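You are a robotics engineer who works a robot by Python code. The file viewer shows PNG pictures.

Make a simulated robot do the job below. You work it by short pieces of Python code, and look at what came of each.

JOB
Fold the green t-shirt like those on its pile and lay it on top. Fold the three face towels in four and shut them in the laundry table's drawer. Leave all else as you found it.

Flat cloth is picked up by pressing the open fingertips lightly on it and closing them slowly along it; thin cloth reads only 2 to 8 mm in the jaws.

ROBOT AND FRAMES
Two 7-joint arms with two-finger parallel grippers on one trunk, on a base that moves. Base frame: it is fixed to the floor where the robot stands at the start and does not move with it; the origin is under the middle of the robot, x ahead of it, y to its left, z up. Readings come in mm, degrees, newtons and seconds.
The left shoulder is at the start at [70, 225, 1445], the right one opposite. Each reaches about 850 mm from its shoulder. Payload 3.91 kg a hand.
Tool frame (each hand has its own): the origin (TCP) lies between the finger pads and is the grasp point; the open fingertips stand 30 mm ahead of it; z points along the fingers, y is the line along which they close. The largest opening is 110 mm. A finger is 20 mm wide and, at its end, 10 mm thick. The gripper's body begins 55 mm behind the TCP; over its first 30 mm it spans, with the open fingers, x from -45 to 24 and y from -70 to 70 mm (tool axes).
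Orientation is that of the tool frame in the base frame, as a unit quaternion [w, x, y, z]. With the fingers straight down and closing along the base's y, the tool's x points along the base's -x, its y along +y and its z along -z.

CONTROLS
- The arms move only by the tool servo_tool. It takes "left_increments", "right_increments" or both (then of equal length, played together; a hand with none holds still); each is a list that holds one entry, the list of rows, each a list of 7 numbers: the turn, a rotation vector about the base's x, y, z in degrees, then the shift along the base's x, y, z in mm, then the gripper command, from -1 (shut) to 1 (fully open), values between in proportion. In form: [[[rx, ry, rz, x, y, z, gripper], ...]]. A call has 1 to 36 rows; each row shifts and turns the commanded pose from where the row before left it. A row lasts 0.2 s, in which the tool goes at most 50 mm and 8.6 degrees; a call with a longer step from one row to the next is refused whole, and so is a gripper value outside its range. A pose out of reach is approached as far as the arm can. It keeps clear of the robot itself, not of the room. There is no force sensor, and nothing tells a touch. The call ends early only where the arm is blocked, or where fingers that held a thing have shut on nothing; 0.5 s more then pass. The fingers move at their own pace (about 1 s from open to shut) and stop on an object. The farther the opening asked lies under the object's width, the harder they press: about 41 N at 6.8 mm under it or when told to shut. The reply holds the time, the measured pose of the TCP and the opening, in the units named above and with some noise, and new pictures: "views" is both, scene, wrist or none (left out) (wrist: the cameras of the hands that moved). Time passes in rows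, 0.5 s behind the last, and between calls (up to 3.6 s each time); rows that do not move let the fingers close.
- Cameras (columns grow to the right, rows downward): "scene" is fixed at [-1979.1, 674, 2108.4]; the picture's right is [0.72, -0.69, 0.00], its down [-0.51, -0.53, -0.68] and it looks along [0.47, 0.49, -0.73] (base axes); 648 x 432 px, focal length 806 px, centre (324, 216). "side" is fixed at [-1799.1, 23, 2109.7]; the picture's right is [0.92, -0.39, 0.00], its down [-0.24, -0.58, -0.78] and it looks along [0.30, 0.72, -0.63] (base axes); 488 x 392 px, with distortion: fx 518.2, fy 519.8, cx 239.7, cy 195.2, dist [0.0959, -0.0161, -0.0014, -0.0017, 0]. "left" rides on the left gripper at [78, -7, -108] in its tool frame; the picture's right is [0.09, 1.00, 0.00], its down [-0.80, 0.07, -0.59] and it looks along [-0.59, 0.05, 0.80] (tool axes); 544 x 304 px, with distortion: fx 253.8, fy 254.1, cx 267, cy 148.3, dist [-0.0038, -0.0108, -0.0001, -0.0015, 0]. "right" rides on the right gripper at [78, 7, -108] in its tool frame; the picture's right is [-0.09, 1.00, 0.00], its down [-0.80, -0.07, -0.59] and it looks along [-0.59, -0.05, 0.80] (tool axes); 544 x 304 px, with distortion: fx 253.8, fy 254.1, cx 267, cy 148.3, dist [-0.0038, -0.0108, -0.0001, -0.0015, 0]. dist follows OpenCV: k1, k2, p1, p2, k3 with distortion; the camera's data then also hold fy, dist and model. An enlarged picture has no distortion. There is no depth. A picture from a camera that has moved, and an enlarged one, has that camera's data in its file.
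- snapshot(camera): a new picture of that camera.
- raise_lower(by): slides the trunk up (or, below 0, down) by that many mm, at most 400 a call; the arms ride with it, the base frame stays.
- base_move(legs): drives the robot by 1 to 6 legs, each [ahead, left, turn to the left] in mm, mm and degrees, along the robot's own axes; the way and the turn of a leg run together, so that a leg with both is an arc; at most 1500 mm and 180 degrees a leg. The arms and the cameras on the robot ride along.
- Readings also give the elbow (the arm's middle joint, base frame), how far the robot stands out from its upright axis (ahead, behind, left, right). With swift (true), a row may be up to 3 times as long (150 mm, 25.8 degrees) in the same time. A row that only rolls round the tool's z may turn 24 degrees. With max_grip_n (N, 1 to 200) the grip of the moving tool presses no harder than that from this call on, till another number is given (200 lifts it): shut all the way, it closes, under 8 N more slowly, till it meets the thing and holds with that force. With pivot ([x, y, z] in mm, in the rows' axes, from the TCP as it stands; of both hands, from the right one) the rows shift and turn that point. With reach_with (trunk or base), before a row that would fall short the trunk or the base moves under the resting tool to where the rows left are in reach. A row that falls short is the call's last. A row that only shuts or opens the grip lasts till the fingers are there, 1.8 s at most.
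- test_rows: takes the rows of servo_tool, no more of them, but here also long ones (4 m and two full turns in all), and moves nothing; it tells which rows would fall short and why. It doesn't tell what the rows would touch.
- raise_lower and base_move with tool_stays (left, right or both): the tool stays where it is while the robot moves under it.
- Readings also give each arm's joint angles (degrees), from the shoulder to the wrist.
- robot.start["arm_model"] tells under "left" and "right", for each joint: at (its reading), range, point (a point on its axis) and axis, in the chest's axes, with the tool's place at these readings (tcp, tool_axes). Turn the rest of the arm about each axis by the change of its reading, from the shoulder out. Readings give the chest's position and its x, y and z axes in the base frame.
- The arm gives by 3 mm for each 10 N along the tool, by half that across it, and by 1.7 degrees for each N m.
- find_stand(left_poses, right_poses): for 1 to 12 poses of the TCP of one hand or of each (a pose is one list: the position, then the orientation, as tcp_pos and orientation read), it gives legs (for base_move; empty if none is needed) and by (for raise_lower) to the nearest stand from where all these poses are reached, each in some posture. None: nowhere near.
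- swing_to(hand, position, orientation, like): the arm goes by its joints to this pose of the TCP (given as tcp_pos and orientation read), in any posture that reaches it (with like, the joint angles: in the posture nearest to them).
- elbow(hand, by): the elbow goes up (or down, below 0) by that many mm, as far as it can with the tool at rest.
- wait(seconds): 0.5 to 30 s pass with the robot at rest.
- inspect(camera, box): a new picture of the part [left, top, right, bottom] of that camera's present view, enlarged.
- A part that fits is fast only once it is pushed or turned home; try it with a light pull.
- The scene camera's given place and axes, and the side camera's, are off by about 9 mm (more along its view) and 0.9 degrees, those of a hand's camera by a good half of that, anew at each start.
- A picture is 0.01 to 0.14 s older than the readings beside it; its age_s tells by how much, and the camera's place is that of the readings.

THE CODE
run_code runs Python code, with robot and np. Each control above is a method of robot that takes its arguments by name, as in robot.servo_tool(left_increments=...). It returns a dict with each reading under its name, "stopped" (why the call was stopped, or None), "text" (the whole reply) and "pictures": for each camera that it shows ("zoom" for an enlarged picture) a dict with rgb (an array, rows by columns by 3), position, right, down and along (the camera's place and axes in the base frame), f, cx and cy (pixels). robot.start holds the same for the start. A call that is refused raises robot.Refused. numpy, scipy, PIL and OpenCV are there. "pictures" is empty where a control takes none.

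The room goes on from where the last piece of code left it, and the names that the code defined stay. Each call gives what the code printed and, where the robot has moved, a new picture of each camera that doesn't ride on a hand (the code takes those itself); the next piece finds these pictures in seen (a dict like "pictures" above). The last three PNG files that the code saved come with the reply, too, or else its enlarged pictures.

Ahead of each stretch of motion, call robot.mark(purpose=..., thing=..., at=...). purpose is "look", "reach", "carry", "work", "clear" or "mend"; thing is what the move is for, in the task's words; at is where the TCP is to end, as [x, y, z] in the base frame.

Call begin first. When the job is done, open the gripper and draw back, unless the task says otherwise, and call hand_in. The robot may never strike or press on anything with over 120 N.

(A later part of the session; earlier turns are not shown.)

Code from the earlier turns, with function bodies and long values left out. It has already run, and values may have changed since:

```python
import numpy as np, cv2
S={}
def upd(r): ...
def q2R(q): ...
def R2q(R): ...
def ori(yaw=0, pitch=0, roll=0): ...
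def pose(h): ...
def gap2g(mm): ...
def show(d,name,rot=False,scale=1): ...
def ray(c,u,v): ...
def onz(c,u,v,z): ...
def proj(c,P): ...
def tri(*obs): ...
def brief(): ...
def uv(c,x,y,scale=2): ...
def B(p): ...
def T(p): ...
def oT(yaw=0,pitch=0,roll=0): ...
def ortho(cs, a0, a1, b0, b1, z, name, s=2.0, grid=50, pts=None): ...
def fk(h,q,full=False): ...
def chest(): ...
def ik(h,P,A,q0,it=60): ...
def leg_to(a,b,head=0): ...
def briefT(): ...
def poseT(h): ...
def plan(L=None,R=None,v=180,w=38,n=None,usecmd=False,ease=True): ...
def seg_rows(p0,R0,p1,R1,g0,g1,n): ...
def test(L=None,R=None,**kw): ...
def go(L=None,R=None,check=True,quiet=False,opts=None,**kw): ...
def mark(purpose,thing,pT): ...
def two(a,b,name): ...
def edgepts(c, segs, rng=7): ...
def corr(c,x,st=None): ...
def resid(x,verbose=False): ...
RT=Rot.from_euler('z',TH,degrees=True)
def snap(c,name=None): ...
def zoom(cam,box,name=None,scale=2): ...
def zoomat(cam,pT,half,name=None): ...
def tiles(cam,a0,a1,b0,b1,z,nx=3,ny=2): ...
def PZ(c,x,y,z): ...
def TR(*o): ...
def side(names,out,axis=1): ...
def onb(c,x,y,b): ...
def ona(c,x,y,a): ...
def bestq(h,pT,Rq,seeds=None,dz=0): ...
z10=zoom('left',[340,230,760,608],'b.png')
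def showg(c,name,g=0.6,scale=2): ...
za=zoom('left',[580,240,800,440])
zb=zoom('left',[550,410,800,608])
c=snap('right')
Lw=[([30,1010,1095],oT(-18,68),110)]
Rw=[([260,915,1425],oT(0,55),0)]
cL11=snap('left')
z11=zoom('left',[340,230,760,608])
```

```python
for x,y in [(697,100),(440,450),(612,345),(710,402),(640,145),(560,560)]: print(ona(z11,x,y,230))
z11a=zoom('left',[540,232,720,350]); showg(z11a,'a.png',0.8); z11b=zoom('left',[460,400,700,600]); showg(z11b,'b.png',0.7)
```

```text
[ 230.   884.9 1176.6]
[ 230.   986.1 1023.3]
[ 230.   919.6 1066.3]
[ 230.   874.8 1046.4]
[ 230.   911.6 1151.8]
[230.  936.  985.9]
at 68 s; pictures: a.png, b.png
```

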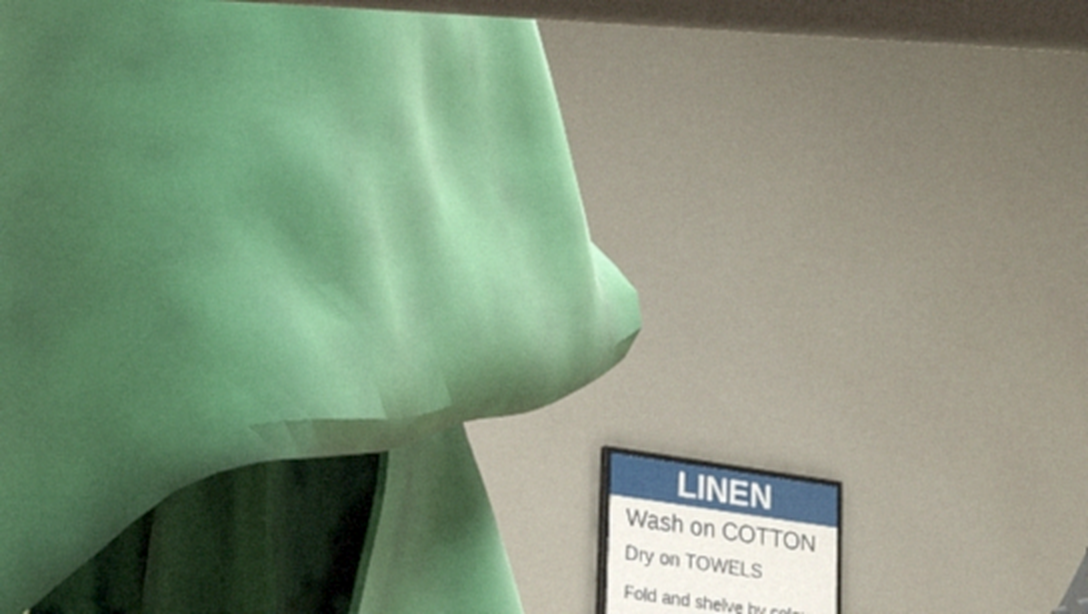

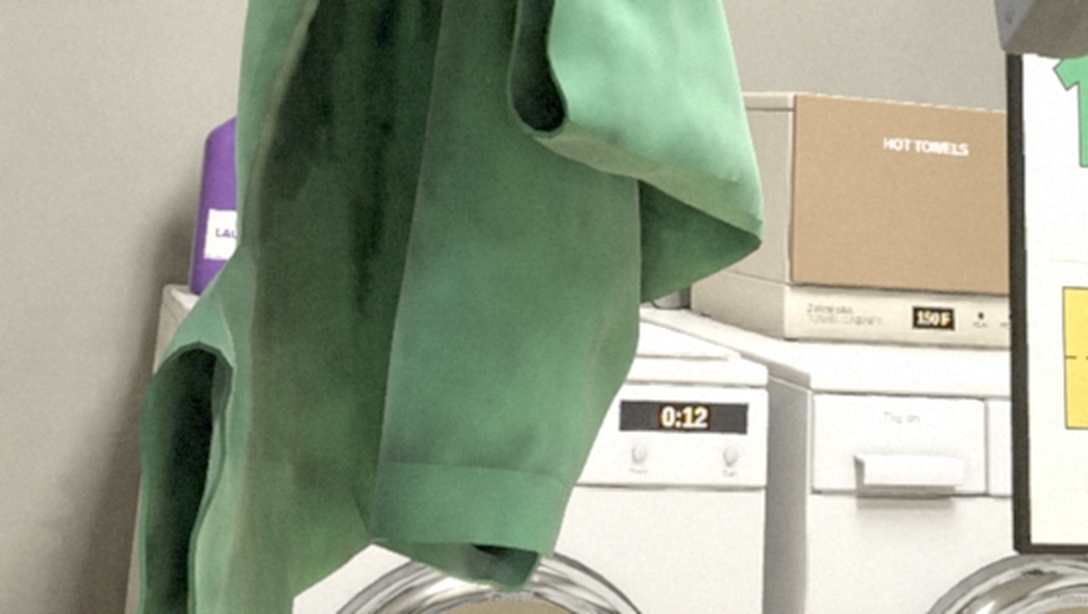

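```python
for pr in ([260,915,1425],[230,1000,1425],[200,1050,1425],[280,1000,1425]):
    for yaw,pit in ((0,55),(-15,70),(-30,80),(-45,80)):
        r_=bestq('right',pr,oT(yaw,pit),seeds=[S['right_joint angles'],[40,10,-20,100,0,-80,40]])
        print(pr,yaw,pit,[x[:3] for x in r_])
    for yaw in (20,35,50,65):
        print('   L',yaw,bestq('left',np.array(pr)+[-30,-30,-250],oT(yaw,85),seeds=[S['left_joint angles']])[0])
```

```text
[260, 915, 1425] 0 55 [([116.0, 12.0, -94.0, 87.0, -79.0, -28.0, 164.0], 0.0, 5), ([56.0, 1.0, -41.0, 97.0, 8.0, -98.0, 34.0], 0.0, 17)]
[260, 915, 1425] -15 70 [([68.0, 8.0, -57.0, 95.0, -24.0, -101.0, 86.0], 0.0, 14), ([72.0, 11.0, -67.0, 96.0, 8.0, -100.0, 65.0], 0.0, 15)]
[260, 915, 1425] -30 80 [([81.0, 6.0, -77.0, 86.0, -8.0, -111.0, 91.0], 0.0, 4), ([83.0, 7.0, -82.0, 87.0, 3.0, -111.0, 83.0], 0.0, 4)]
[260, 915, 1425] -45 80 [([107.0, -23.0, -39.0, 2.0, -84.0, -115.0, 172.0], 209.8, 0), ([85.0, -2.0, -82.0, 72.0, 2.0, -115.0, 87.0], 32.6, 0)]
   L 20 ([17.0, -17.0, -51.0, 71.0, 73.0, -9.0, -4.0], 0.0, 6, [-193.0, 1019.0, 1180.0])
   L 35 ([27.0, -23.0, -47.0, 47.0, 84.0, -7.0, 3.0], 75.1, 0, [-152.0, 993.0, 1212.0])
   L 50 ([44.0, -23.0, -44.0, 16.0, 84.0, -23.0, 14.0], 214.3, 0, [-89.0, 994.0, 1262.0])
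   L 65 ([40.0, -23.0, 21.0, 45.0, 84.0, 57.0, 3.0], 450.5, 0, [-95.0, 1014.0, 1245.0])
[230, 1000, 1425] 0 55 [([119.0, -4.0, -94.0, 78.0, -82.0, -25.0, 172.0], 0.0, 0), ([63.0, -6.0, -52.0, 90.0, 11.0, -101.0, 42.0], 0.0, 14)]
[230, 1000, 1425] -15 70 [([74.0, -3.0, -66.0, 86.0, -11.0, -105.0, 82.0], 0.0, 10), ([77.0, -2.0, -72.0, 87.0, 7.0, -105.0, 70.0], 0.0, 10)]
[230, 1000, 1425] -30 80 [([84.0, -9.0, -81.0, 75.0, -3.0, -114.0, 89.0], 0.0, 1), ([85.0, -9.0, -83.0, 75.0, 3.0, -114.0, 85.0], 0.0, 1)]
[230, 1000, 1425] -45 80 [([109.0, -23.0, -34.0, 2.0, -84.0, -115.0, 172.0], 294.3, 0), ([86.0, -19.0, -83.0, 57.0, 2.0, -115.0, 88.0], 41.2, 0)]
   L 20 ([4.0, -7.0, -44.0, 93.0, 65.0, -8.0, -11.0], 0.0, 16, [-253.0, 1072.0, 1151.0])
   L 35 ([9.0, -21.0, -39.0, 79.0, 76.0, 3.0, -11.0], 0.0, 2, [-232.0, 1005.0, 1175.0])
   L 50 ([20.0, -23.0, -31.0, 59.0, 84.0, 9.0, -4.0], 80.2, 0, [-181.0, 997.0, 1195.0])
   L 65 ([31.0, -23.0, -5.0, 47.0, 84.0, 28.0, 2.0], 228.7, 0, [-129.0, 1005.0, 1220.0])
[200, 1050, 1425] 0 55 [([119.0, -14.0, -92.0, 71.0, -84.0, -25.0, 172.0], 16.2, 0), ([66.0, -12.0, -58.0, 86.0, 13.0, -103.0, 47.0], 0.0, 11)]
[200, 1050, 1425] -15 70 [([77.0, -11.0, -71.0, 81.0, -4.0, -108.0, 80.0], 0.0, 7), ([79.0, -11.0, -75.0, 81.0, 7.0, -108.0, 73.0], 0.0, 7)]
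[200, 1050, 1425] -30 80 [([170.0, 6.0, 52.0, 2.0, -84.0, -115.0, 172.0], 1033.3, 0), ([85.0, -18.0, -84.0, 68.0, 2.0, -115.0, 86.0], 8.8, 0)]
[200, 1050, 1425] -45 80 [([170.0, 13.0, 52.0, 2.0, -84.0, -115.0, 172.0], 1103.2, 0), ([86.0, -23.0, -83.0, 49.0, 2.0, -115.0, 89.0], 65.0, 0)]
   L 20 ([-4.0, -1.0, -40.0, 105.0, 60.0, -8.0, -13.0], 0.0, 22, [-297.0, 1105.0, 1146.0])
   L 35 ([-1.0, -15.0, -37.0, 94.0, 72.0, 2.0, -16.0], 0.0, 8, [-276.0, 1034.0, 1158.0])
   L 50 ([9.0, -23.0, -33.0, 78.0, 84.0, 10.0, -11.0], 15.3, 0, [-231.0, 995.0, 1179.0])
   L 65 ([20.0, -23.0, -17.0, 62.0, 84.0, 22.0, -4.0], 134.8, 0, [-179.0, 1001.0, 1194.0])
[280, 1000, 1425] 0 55 [([106.0, -5.0, -80.0, 64.0, -82.0, -40.0, 153.0], 0.0, 2), ([64.0, -9.0, -46.0, 80.0, 3.0, -94.0, 45.0], 0.0, 14)]
[280, 1000, 1425] -15 70 [([76.0, -5.0, -64.0, 76.0, -20.0, -97.0, 89.0], 0.0, 18), ([77.0, -4.0, -71.0, 76.0, 9.0, -97.0, 66.0], 0.0, 18)]
[280, 1000, 1425] -30 80 [([85.0, -11.0, -80.0, 63.0, -6.0, -105.0, 91.0], 0.0, 10), ([85.0, -11.0, -83.0, 63.0, 5.0, -105.0, 82.0], 0.0, 10)]
[280, 1000, 1425] -45 80 [([87.0, -23.0, -81.0, 42.0, -3.0, -111.0, 92.0], 10.3, 0), ([87.0, -23.0, -82.0, 42.0, 2.0, -111.0, 87.0], 9.8, 0)]
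   L 20 ([15.0, -6.0, -45.0, 83.0, 65.0, -14.0, -4.0], 0.0, 17, [-201.0, 1078.0, 1162.0])
   L 35 ([20.0, -20.0, -38.0, 67.0, 77.0, -4.0, -5.0], 0.0, 3, [-179.0, 1008.0, 1190.0])
   L 50 ([33.0, -23.0, -27.0, 41.0, 84.0, 3.0, 4.0], 99.5, 0, [-124.0, 998.0, 1228.0])
   L 65 ([47.0, -23.0, 18.0, 34.0, 84.0, 40.0, 7.0], 287.1, 0, [-73.0, 1013.0, 1268.0])
at 68 s; pictures: none, as the robot has not moved
```

```python
Rw=[([240,900,1410],oT(75,0,-18),0)]
print(test(None,Rw),bestq('right',*Rw[0][:2])[0])
mark('work','green t-shirt',Rw[0][0])
go(None,Rw,w=35)
robot.wait(seconds=1.0)
cL12=snap('left'); showg(cL12,'a.png',0.7); z12=zoom('left',[340,230,760,608]); showg(z12,'b.png',0.7); cR12=snap('right','c.png')
```

```text
(12, 'every row is in reach') ([133.0, -7.0, -125.0, 61.0, -75.0, 38.0, 78.0], 0.0, 9, [-62.0, 725.0, 1640.0])
left [  30.8 1009.9 1095.9] z [ 0.88 -0.29 -0.37] y [0.31 0.95 0.  ] gap 110.0 J [25.1, 56.7, -99.2, 127.1, 60.2, -30.1, 28.8] elb [-220. 1362. 1280.]
right [ 239.5  900.6 1409.7] z [ 0.3  -0.08 -0.95] y [-0.92  0.25 -0.31] gap 2.8 J [134.1, -5.7, -124.3, 62.4, -74.7, 38.3, 79.0] elb [ -65.  720. 1643.]
t 71.7 base [-356.  896.] 0.8 chest z 1444.6 stopped None
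at 73 s; pictures: scene, side, a.png, b.png, c.png
```

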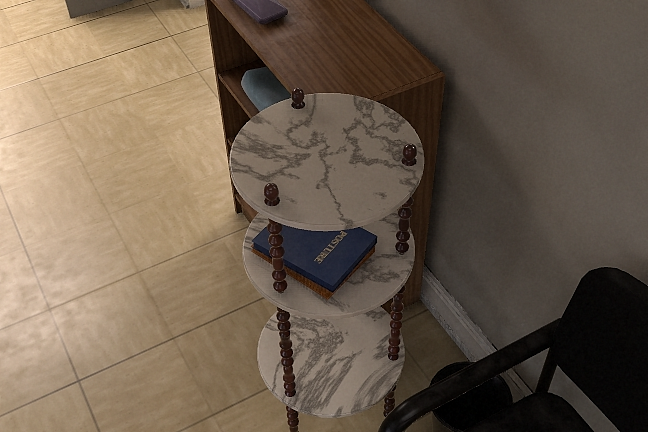

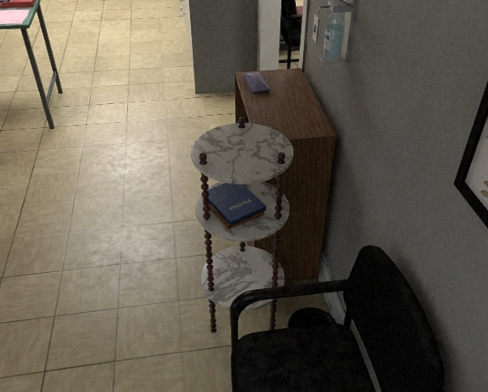

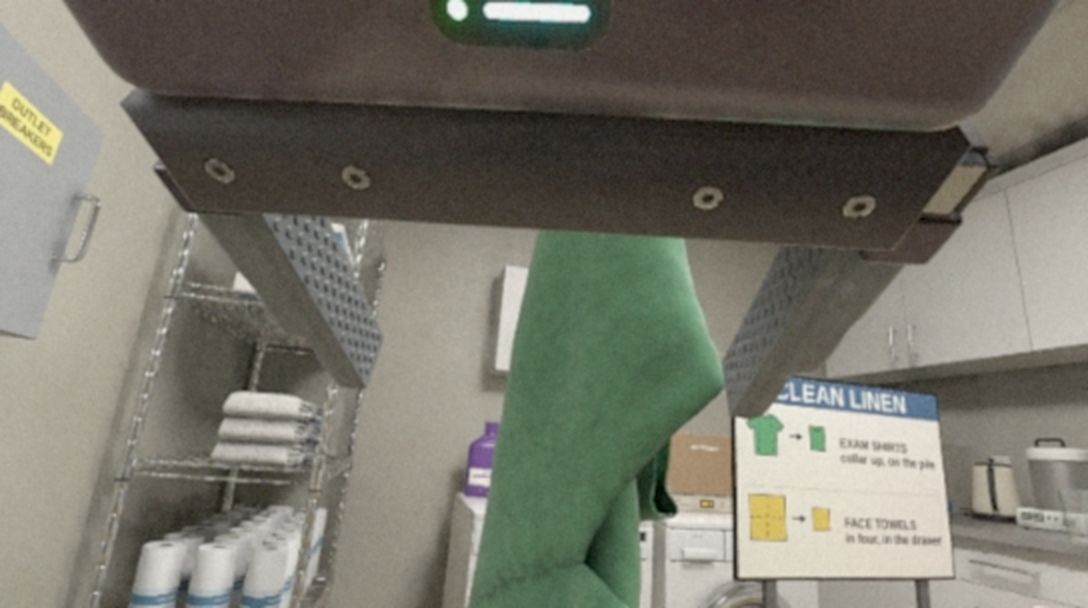

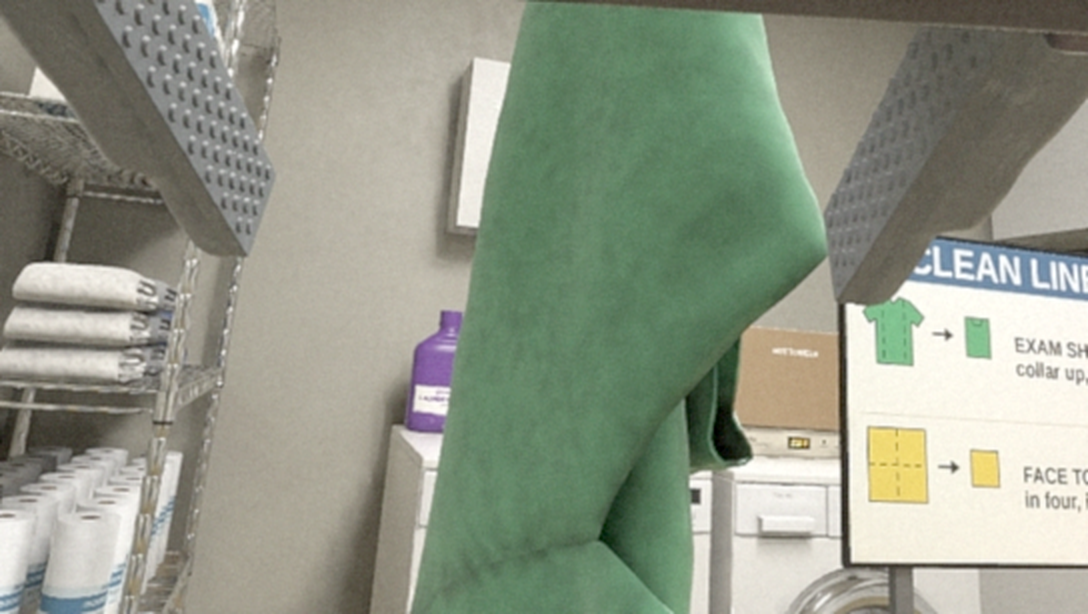

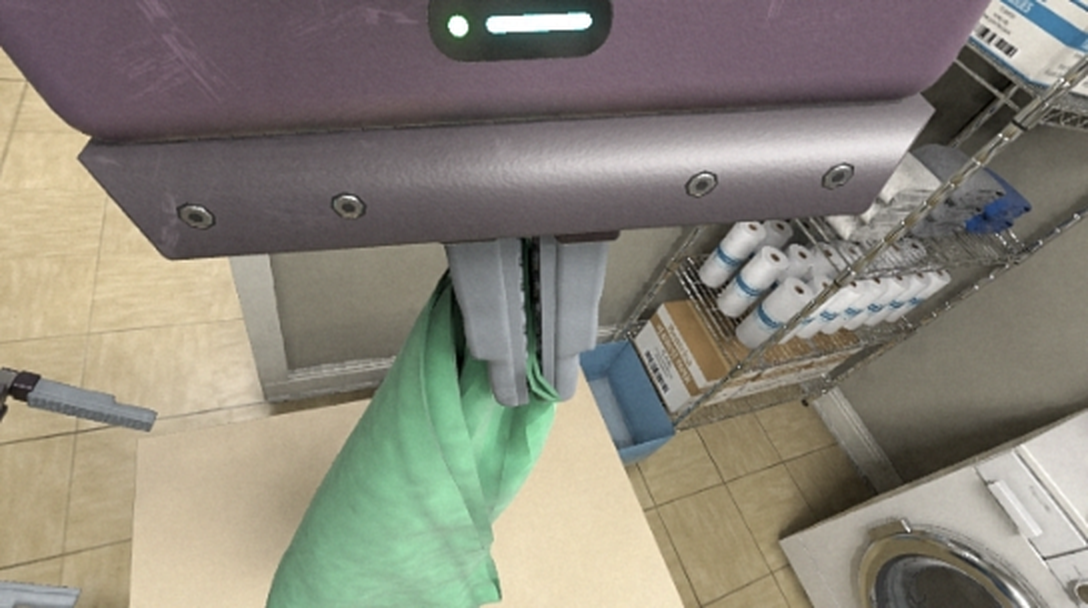

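```python
zR12=zoom('right',[300,400,660,608],'a.png'); zL12=zoom('left',[600,290,800,440]); showg(zL12,'b.png',0.8)
print(TR((cR12,500,600),(z12,826,250)))
```

```text
(array([ 269.4,  830. , 1125.1]), [32.5, 32.5])
at 73 s; pictures: a.png, b.png
```

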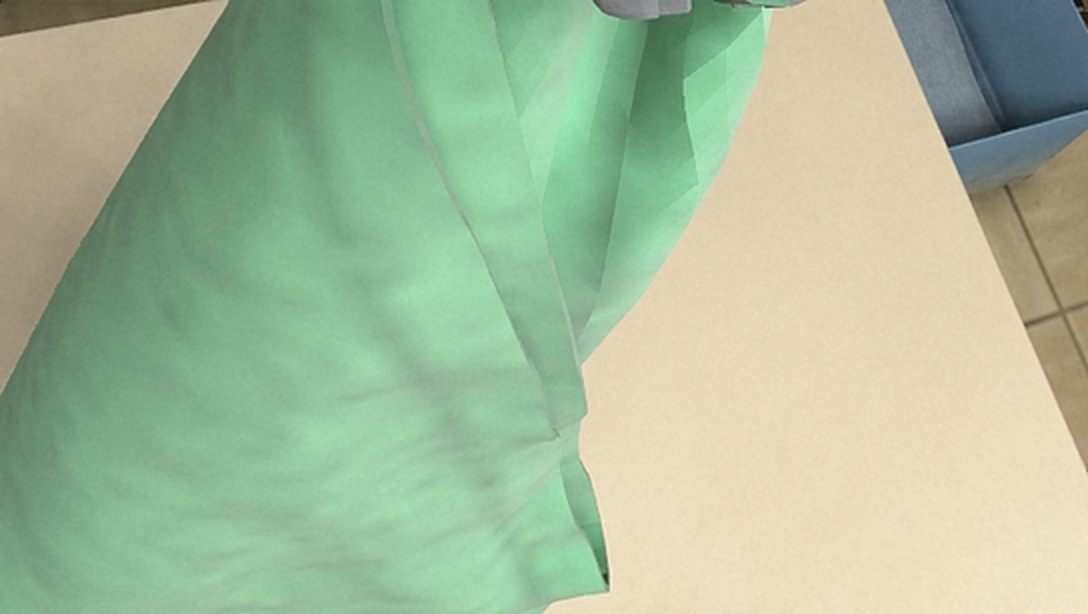

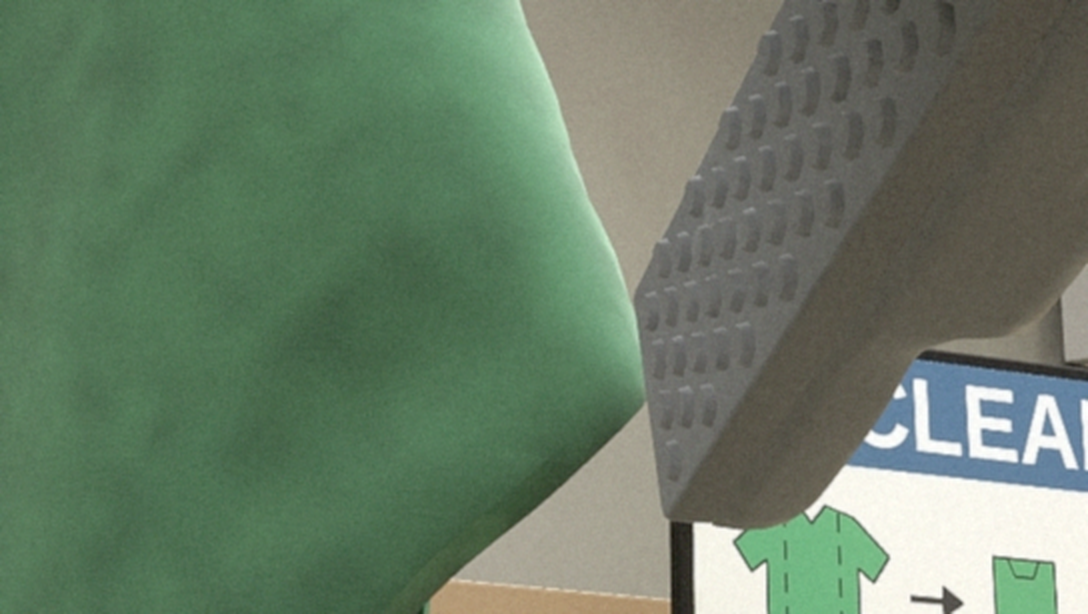

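```python
for pr in ([260,960,1420],[260,1000,1420]):
  for yaw in (-30,-40,-50,-60):
    Rw=[([250,920,1420],oT(20,60),0),(pr,oT(yaw,85),0)]
    print(pr,yaw,test(None,Rw))
```

```text
[260, 960, 1420] -30 (18, 'right hand would fall short: row 14, 15, 16, 17, 18 (row 14: joint 5, 7 at its end (1 is at the shoulder); short by 2.0 mm and 3.0 degrees; another posture of the arm reaches the last pose; with reach_with the robot looks for a place from which the rows are in reach)')
[260, 960, 1420] -40 (19, 'right hand would fall short: row 14, 15, 16, 17, 18, 19 (row 14: joint 5, 7 at its end (1 is at the shoulder); short by 3.0 mm and 5.0 degrees; the last pose is in reach with the trunk moved by -150.0 mm; with reach_with the robot looks for a place from which the rows are in reach)')
[260, 960, 1420] -50 (20, 'right hand would fall short: row 14, 15, 16, 17, 18, 19, 20 (row 14: joint 5, 7 at its end (1 is at the shoulder); short by 3.0 mm and 6.0 degrees; no clear posture reaches the last pose from here; it does with the base -71.0 mm ahead and 71.0 to the left; it does with the tool turned by [1.0, -1.0, 15.0] degrees about the base axes; with reach_with the robot looks for a place from which the rows are in reach)')
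[260, 960, 1420] -60 (21, 'right hand would fall short: row 14, 15, 16, 17, 18, 19, 20, 21 (row 14: joint 5, 7 at its end (1 is at the shoulder); short by 3.0 mm and 7.0 degrees; no clear posture reaches the last pose from here; it does with the base 0.0 mm ahead and 300.0 to the left and the trunk moved by -300.0; it does with the tool turned by [1.0, -2.0, 30.0] degrees about the base axes; with reach_with the robot looks for a place from which the rows are in reach)')
[260, 1000, 1420] -30 (18, 'right hand would fall short: row 14, 15, 16, 17, 18 (row 14: joint 5, 7 at its end (1 is at the shoulder); short by 5.0 mm and 4.0 degrees; another posture of the arm reaches the last pose; with reach_with the robot looks for a place from which the rows are in reach)')
[260, 1000, 1420] -40 (19, 'right hand would fall short: row 14, 15, 16, 17, 18, 19 (row 14: joint 5, 7 at its end (1 is at the shoulder); short by 6.0 mm and 5.0 degrees; another posture of the arm reaches the last pose; with reach_with the robot looks for a place from which the rows are in reach)')
[260, 1000, 1420] -50 (20, 'right hand would fall short: row 14, 15, 16, 17, 18, 19, 20 (row 14: joint 5, 7 at its end (1 is at the shoulder); short by 7.0 mm and 6.0 degrees; no clear posture reaches the last pose from here; it does with the base 0.0 mm ahead and 200.0 to the left and the trunk moved by -300.0; it does with the tool turned by [10.0, 4.0, 11.0] degrees about the base axes; with reach_with the robot looks for a place from which the rows are in reach)')
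[260, 1000, 1420] -60 (21, 'right hand would fall short: row 14, 15, 16, 17, 18, 19, 20, 21 (row 14: joint 5, 7 at its end (1 is at the shoulder); short by 6.0 mm and 7.0 degrees; no clear posture reaches the last pose from here; it does with the base 0.0 mm ahead and 450.0 to the left; it does with the tool turned by [21.0, 4.0, 21.0] degrees about the base axes; with reach_with the robot looks for a place from which the rows are in reach)')
at 73 s; pictures: scene, side
```

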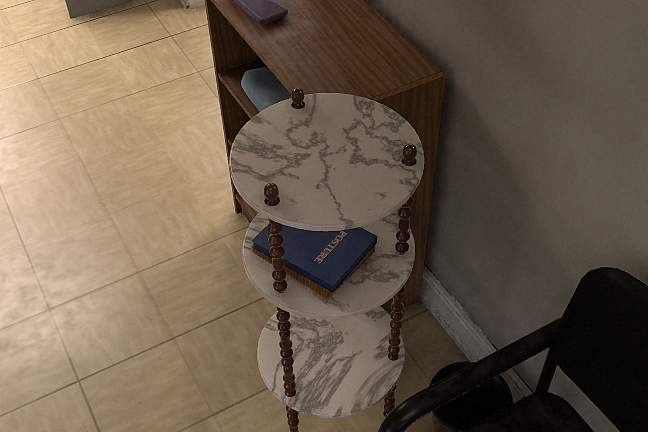

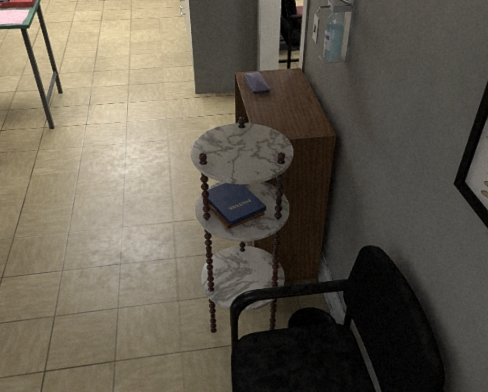

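```python
for pr in ([300,920,1420],[300,980,1420],[320,1020,1420],[250,1000,1420]):
  best=None
  for yaw in (-20,-28,-36,-44):
    Rw=[([260,920,1420],oT(45,85),0),(pr,oT(yaw,90),0)]
    t=test(None,Rw)[1]
    if 'every row' in t: best=yaw
    else: print('   ',pr,yaw,t[:130]); break
  bl=None
  for yaw in (15,22,29,36,43):
    q=bestq('left',np.array(pr)+[-60,0,-250],oT(yaw,85),seeds=[S['left_joint angles']])[0]
    if q[1]<1: bl=yaw
  print(pr,best,bl)
```

```text
[300, 920, 1420] -44 29
[300, 980, 1420] -44 36
    [320, 1020, 1420] -36 right hand would fall short: row 23 (row 23: joint 2 at its end (1 is at the shoulder); short by 5.0 mm and 3.0 degrees; no clear 
[320, 1020, 1420] -28 43
    [250, 1000, 1420] -44 right hand would fall short: row 24 (row 24: joint 6 at its end (1 is at the shoulder); short by 6.0 mm and 6.0 degrees; no clear 
[250, 1000, 1420] -36 36
at 73 s; pictures: scene, side
```

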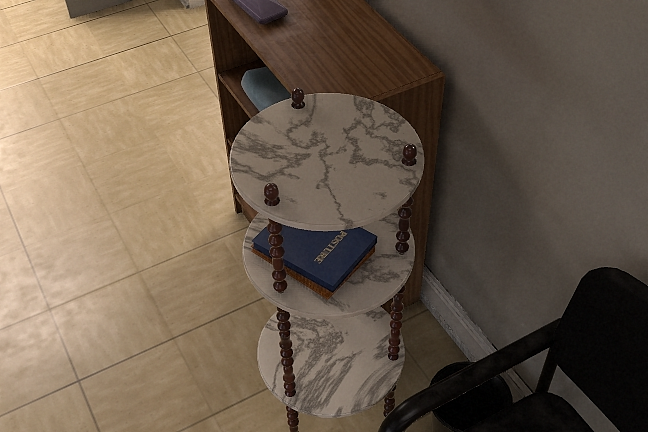

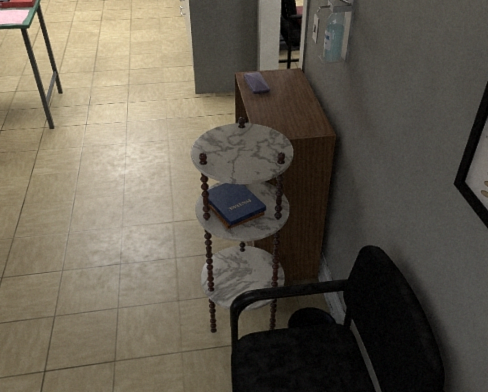

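```python
Rw=[([260,920,1420],oT(45,85),0),([300,980,1420],oT(-44,90),0)]
Lw=[([35,1005,1105],oT(-14,69),110),([60,985,1135],oT(-3,70),110)]
mark('work','green t-shirt',Rw[1][0])
go(Lw,Rw,w=38)
upd(robot.wait(seconds=1.0))
cL13=snap('left'); showg(cL13,'a.png',0.7); z13=zoom('left',[340,230,760,608]); showg(z13,'b.png',0.7); cR13=snap('right','c.png')
```

```text
left [  59.8  984.6 1135.5] z [ 0.94 -0.05 -0.34] y [0.05 1.   0.  ] gap 110.0 J [7.6, 34.6, -77.0, 125.1, 75.0, -34.9, 1.1] elb [-254. 1276. 1189.]
right [ 299.7  979.2 1420.4] z [ 0.72 -0.69  0.  ] y [ 0.69  0.72 -0.01] gap 2.8 J [87.6, -19.2, -86.2, 45.2, -16.4, -109.5, 105.3] elb [ -10.  792. 1435.]
t 78.2 base [-356.  896.] 0.8 chest z 1444.5 stopped None
at 81 s; pictures: scene, side, a.png, b.png, c.png
```

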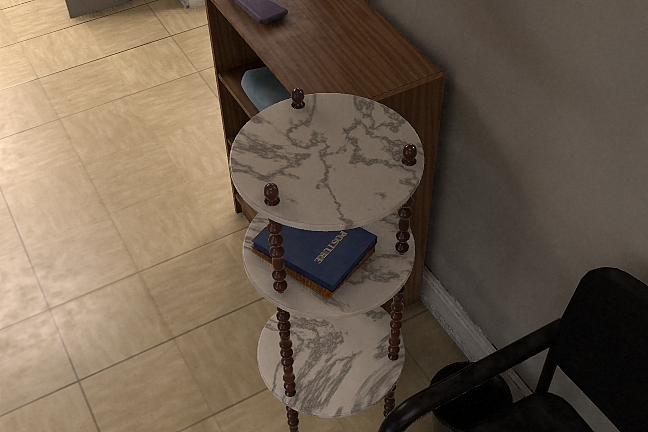

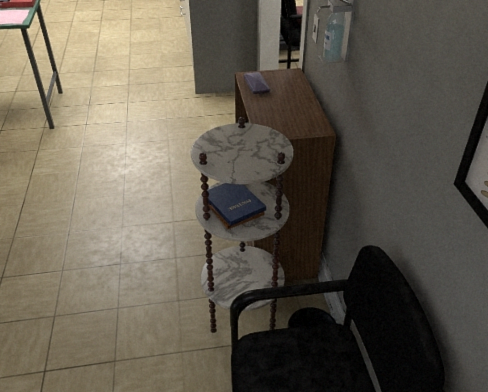

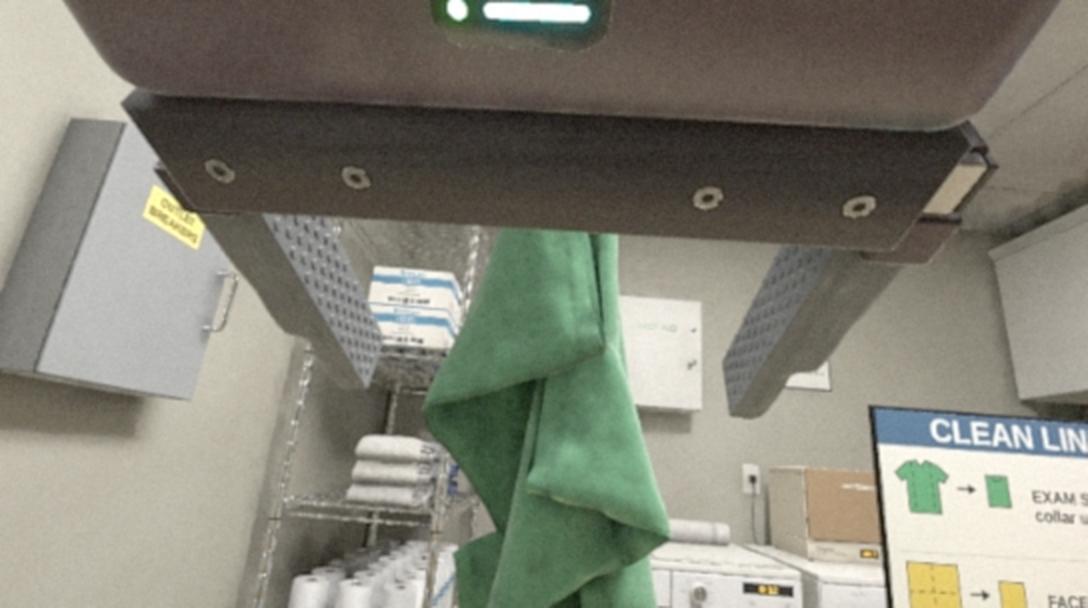

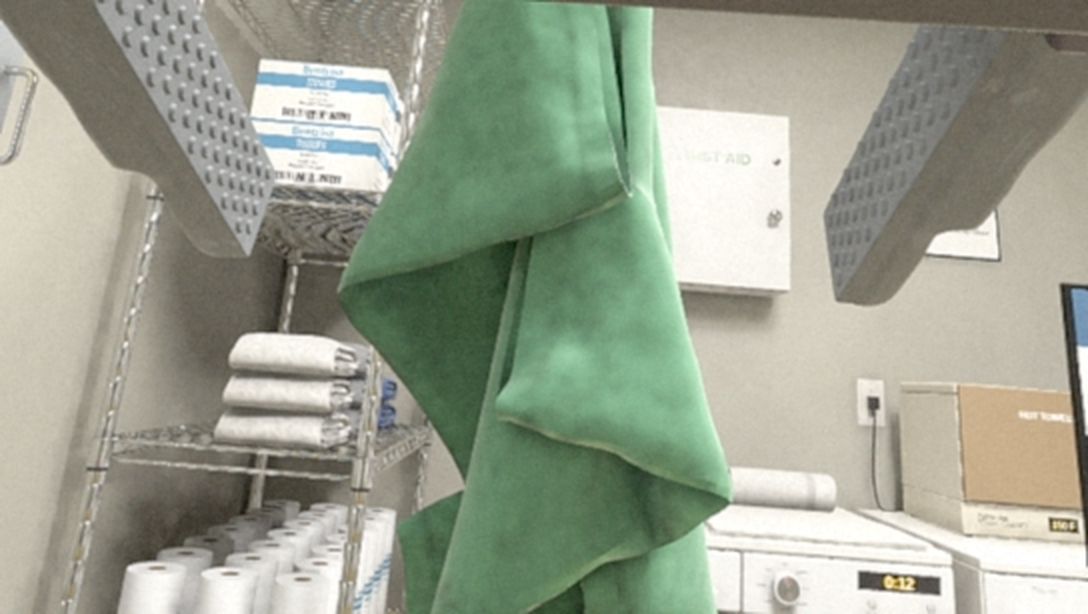

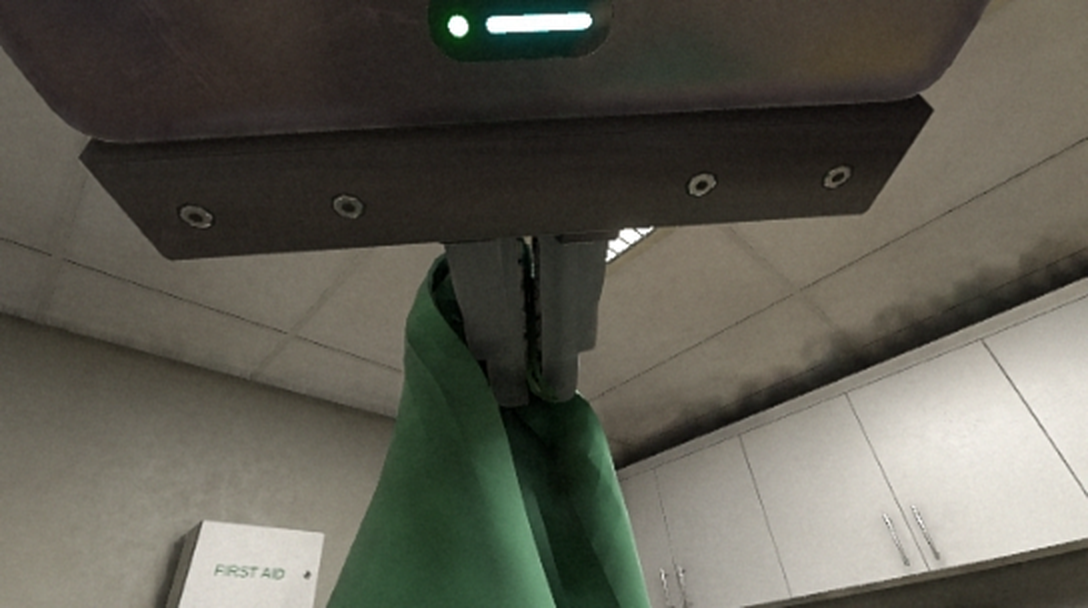

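```python
z13a=zoom('left',[520,280,680,400]); showg(z13a,'c.png',0.8)
print(ona(z13,630,195,260),ona(z13,340,290,260))
Lw=[([135,905,1175],oT(24,78),70)]
print(test(Lw),bestq('left',*Lw[0][:2])[0])
mark('reach','green t-shirt',[255,945,1185])
go(Lw)
cL14=snap('left'); showg(cL14,'a.png',0.7); z14=zoom('left',[340,230,760,608]); showg(z14,'b.png',0.7)
```

```text
[ 260.   946.8 1172.6] [ 260.  1058.9 1125.2]
(4, "left hand would fall short: row 4 (row 4: the arm would meet the robot's body; short by 23.0 mm and 6.0 degrees; another posture of the arm reaches the last pose; with reach_with the robot looks for a place from which the rows are in reach)") ([-4.0, -21.0, -50.0, 93.0, 74.0, -1.0, -20.0], 0.0, 2, [-293.0, 1003.0, 1169.0])
NOT RUN 4 left hand would fall short: row 4 (row 4: the arm would meet the robot's body; short by 23.0 mm and 6.0 degrees; another posture of the arm reaches the last pose; with reach_with the robot looks for a place from which the rows are in reach)
Traceback (most recent call last):
  File "code47", line 7, in <module>
    go(Lw)
    ~~^^^^
RuntimeError: out of reach
at 82 s; pictures: scene, side, c.png
```

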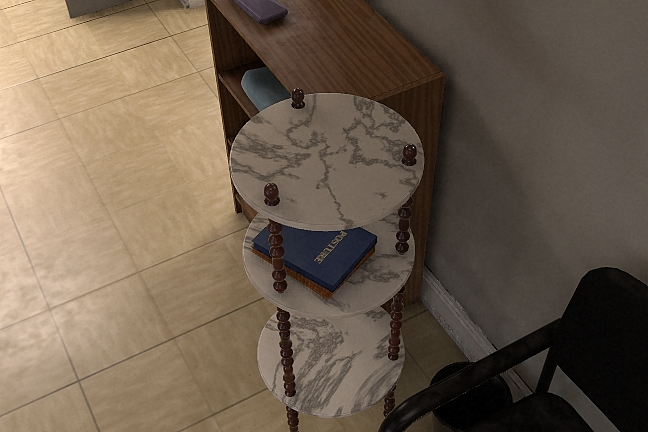

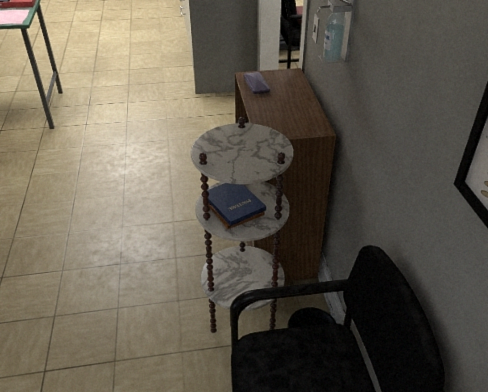

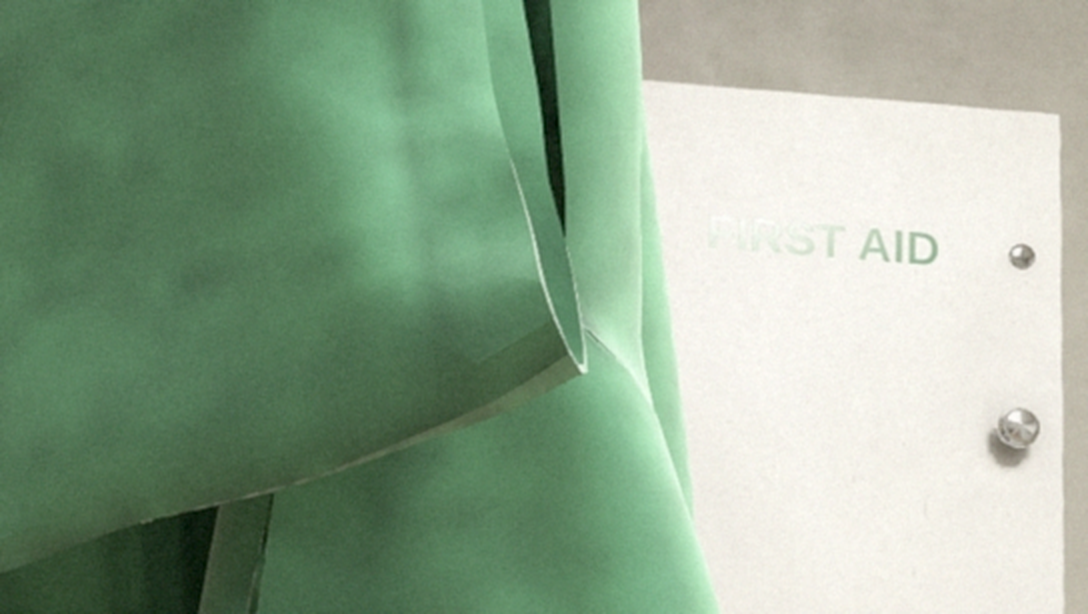

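```python
for yaw in (10,18,25,32):
  for pit in (78,92):
    d=np.array([np.cos(np.radians(yaw)),np.sin(np.radians(yaw)),0]); Pc=np.array([255,948,1182.])
    print(yaw,pit,test([(Pc-95*d,oT(yaw,pit),70),(Pc-10*d,oT(yaw,pit),70)])[1][:110])
```

```text
10 78 every row is in reach
10 92 every row is in reach
18 78 every row is in reach
18 92 every row is in reach
25 78 left hand would fall short: row 4 (row 4: the arm would meet the robot's body; short by 32.0 mm and 7.0 degree
25 92 left hand would fall short: row 5 (row 5: the arm would meet the robot's body; short by 28.0 mm and 7.0 degree
32 78 left hand would fall short: row 4, 5 (row 4: the arm would meet the robot's body; short by 24.0 mm and 6.0 deg
32 92 left hand would fall short: row 5, 6 (row 5: the arm would meet the robot's body; short by 24.0 mm and 7.0 deg
at 82 s; pictures: scene, side
```

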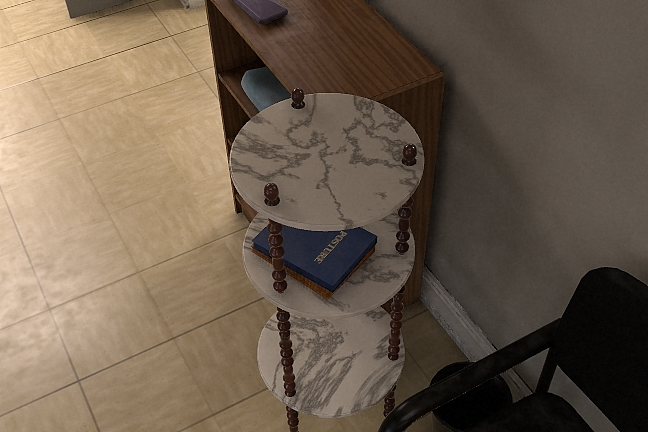

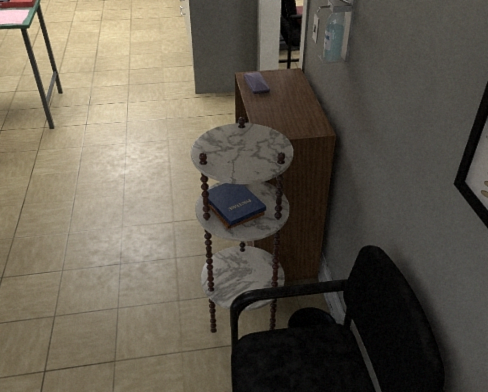

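```python
go([([150,918,1180],oT(17,84),70)])
cL14=snap('left'); showg(cL14,'a.png',0.7); z14=zoom('left',[340,230,760,608]); showg(z14,'b.png',0.7)
```

```text
left [ 149.3  917.2 1179.8] z [ 0.95  0.29 -0.1 ] y [-0.29  0.96  0.  ] gap 70.0 J [3.6, -6.2, -57.4, 96.3, 75.6, -8.9, -13.2] elb [-261. 1073. 1150.]
right [ 300.4  978.5 1420.2] z [ 0.72 -0.69  0.  ] y [ 0.69  0.72 -0.  ] gap 2.8 J [87.6, -19.8, -86.3, 44.3, -16.1, -109.4, 105.4] elb [ -12.  795. 1435.]
t 83.8 base [-356.  896.] 0.8 chest z 1445.2 stopped None
at 85 s; pictures: scene, side, a.png, b.png
```

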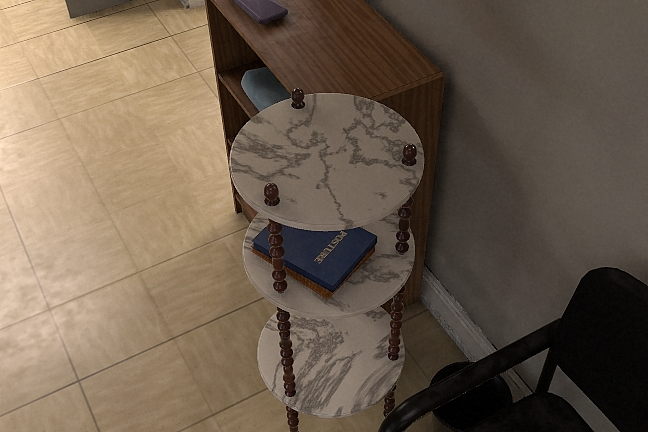

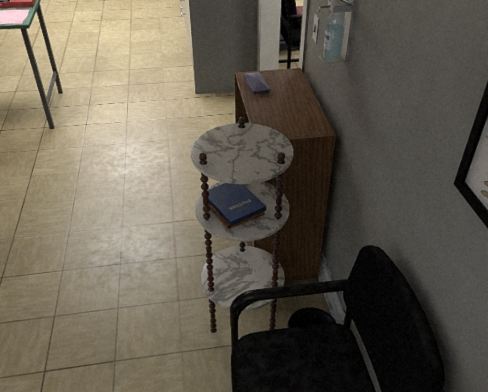

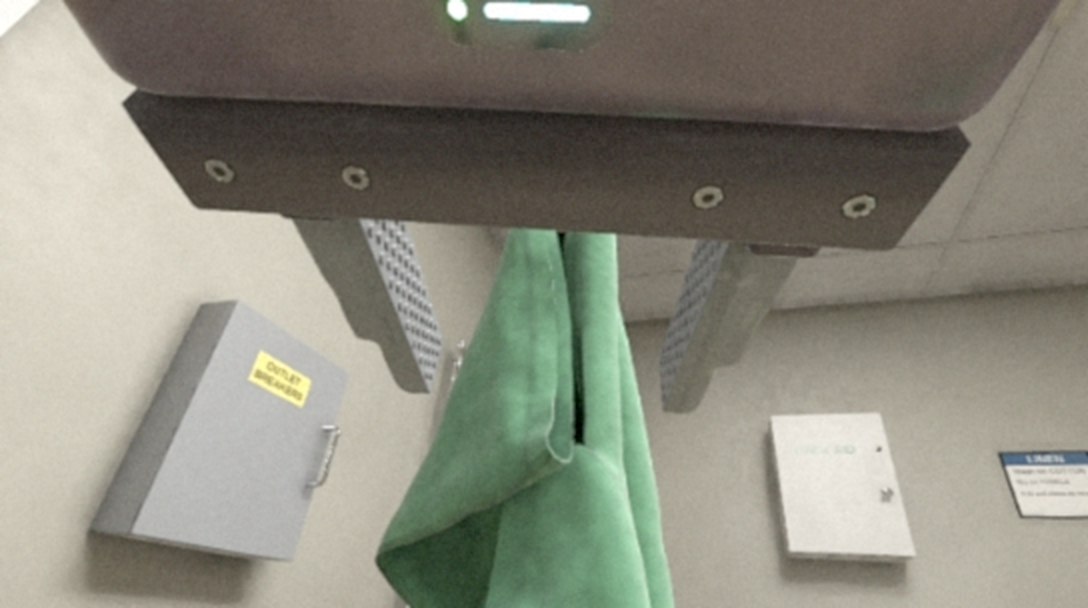

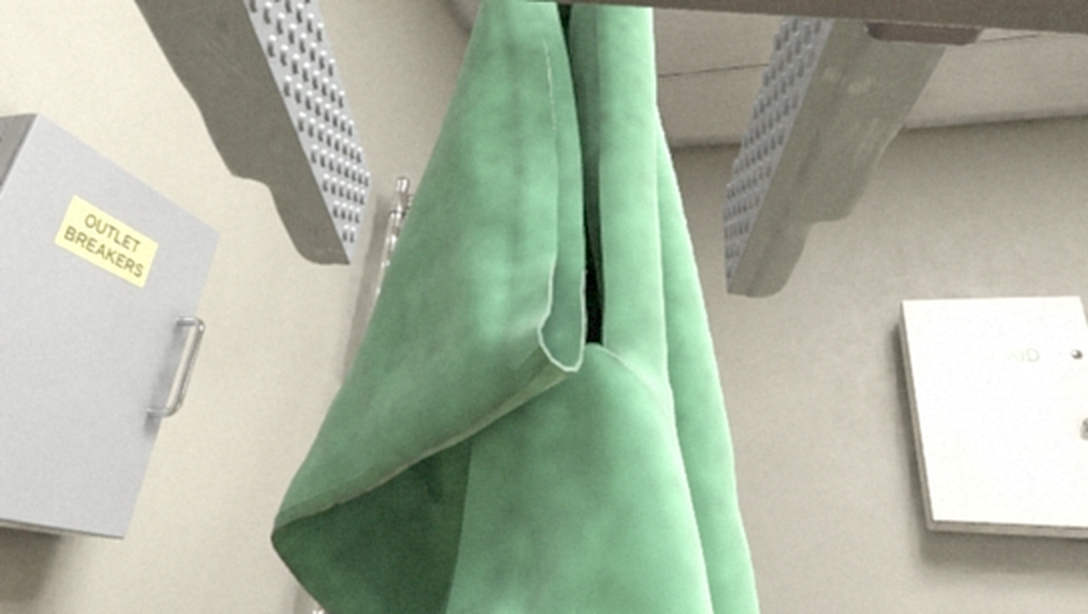

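```python
z14a=zoom('left',[480,390,640,510]); showg(z14a,'a.png',0.8)
p,R=poseT('left'); Rt=RT.inv()*R
for nm,k in [('corner',TR((z13a,585,373),(z14,577,370))),('outer',TR((z13a,555,320),(z14,541,335))),('seam bump',TR((z13,340,290),(z14,273,535))),('armpit',TR((z13a,588,330),(z14,598,345))),('armpit2',TR((z13a,652,405),(z14,670,400)))]:
    print(nm,k,Rt.inv().apply(k[0]-p).round(1))
```

```text
corner (array([ 264.7,  942.7, 1173.8]), [1.0, 1.0]) [ -6.   -9.5 117.8]
outer (array([ 247.8,  948.5, 1177.6]), [2.0, 2.0]) [ -8.3   1.1 103. ]
seam bump (array([ 330.7, 1075.1, 1131.3]), [0.7, 0.7]) [ 26.1  97.7 223.5]
armpit (array([ 277.7,  940.7, 1183.8]), [2.0, 2.0]) [-17.2 -15.2 128.6]
armpit2 (array([ 318.5,  925.9, 1180. ]), [0.4, 0.4]) [-17.  -41.3 163.4]
at 86 s; pictures: a.png
```

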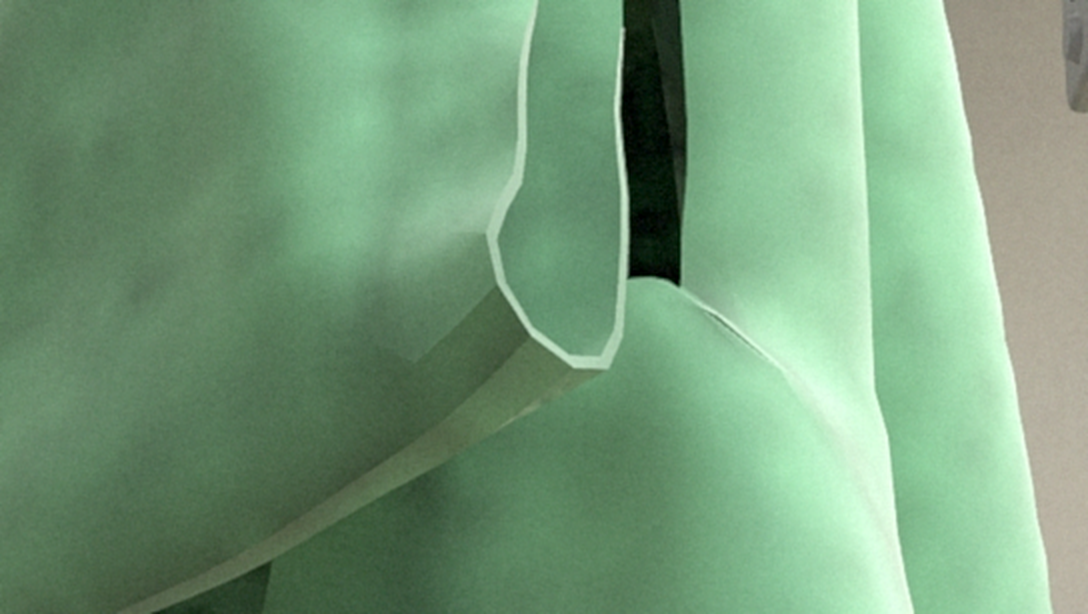

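```python
F=p+Rt.apply([-19,7,131])
for yaw in (27,23,19):
    o=oT(yaw,88); zz=(RT.inv()*o).apply([0,0,1]); Pg=F-30*zz
    W=[(Pg-40*zz,o,60),(Pg,o,60),(None,None,0),(None,None,0)]
    t=test(W)[1]; print(yaw,Pg.round(),t[:100])
    if 'every row' in t: break
go(W,n=[3,3,6,2])
cL15=snap('left'); showg(cL15,'a.png',0.7)
```

```text
27 [ 247.  949. 1186.] left hand would fall short: row 1, 2 (row 1: the arm would meet the robot's body; short by 11.0 mm a
23 [ 246.  951. 1186.] every row is in reach
left [ 245.8  950.9 1186. ] z [ 0.92  0.39 -0.04] y [-0.39  0.92 -0.  ] gap 2.8 J [21.5, -6.0, -54.9, 77.1, 77.1, -16.6, -1.0] elb [-171. 1076. 1173.]
right [ 300.3  978.8 1420.4] z [ 0.72 -0.7   0.  ] y [ 0.7   0.72 -0.  ] gap 2.8 J [87.6, -19.7, -86.2, 44.5, -16.1, -109.6, 105.4] elb [ -12.  795. 1435.]
t 95.4 base [-356.  896.] 0.8 chest z 1445.0 stopped None
at 95 s; pictures: scene, side, a.png
```

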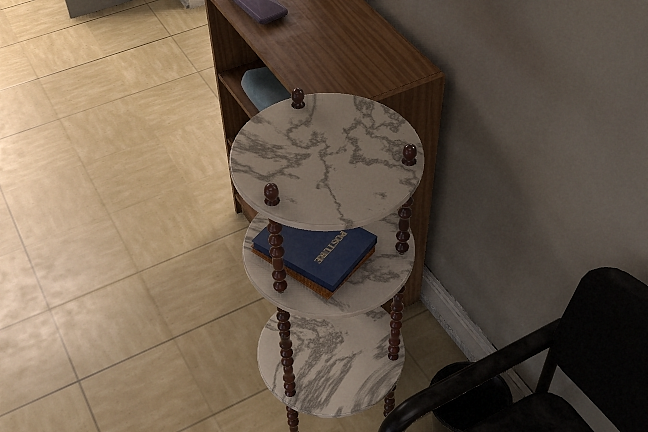

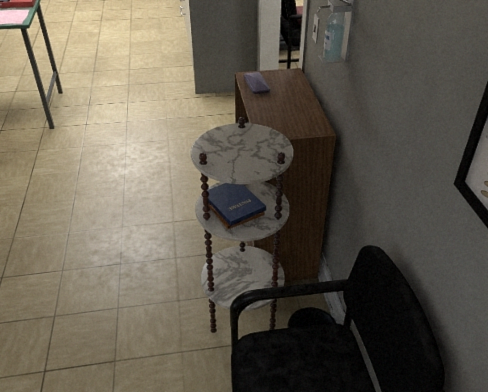

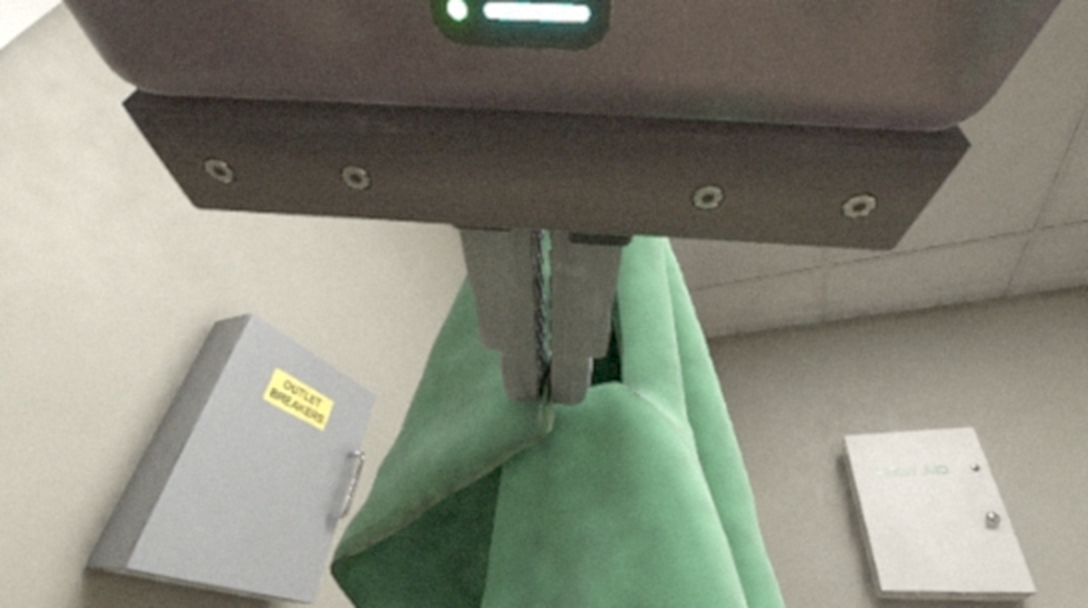

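```python
Lw=[([200,1020,1230],oT(-10,80),0),([190,1090,1310],oT(-55,55),0),([200,1080,1370],oT(-85,20,12),0)]
Rw=[([290,920,1410],oT(0,85),0),([240,860,1390],oT(50,60),0),([200,830,1370],oT(85,20,-12),0)]
print(test(Lw,Rw))
mark('work','green t-shirt',Lw[2][0])
go(Lw,Rw,w=40)
cL16=snap('left','a.png'); cR16=snap('right','b.png')
```

```text
(21, 'every row is in reach')
left [ 201.3 1079.3 1369.9] z [ 0.23 -0.33 -0.92] y [0.97 0.09 0.21] gap 2.8 J [110.9, 46.6, -87.7, 90.2, -83.3, 18.6, 50.8] elb [ -88. 1328. 1523.]
right [ 200.3  831.5 1369.5] z [ 0.22  0.33 -0.92] y [-0.98  0.08 -0.2 ] gap 2.8 J [114.9, 33.3, -93.4, 90.4, -75.9, 19.2, 66.3] elb [ -46.  526. 1553.]
t 100.8 base [-356.  896.] 0.8 chest z 1443.7 stopped None
at 102 s; pictures: scene, side, a.png, b.png
```

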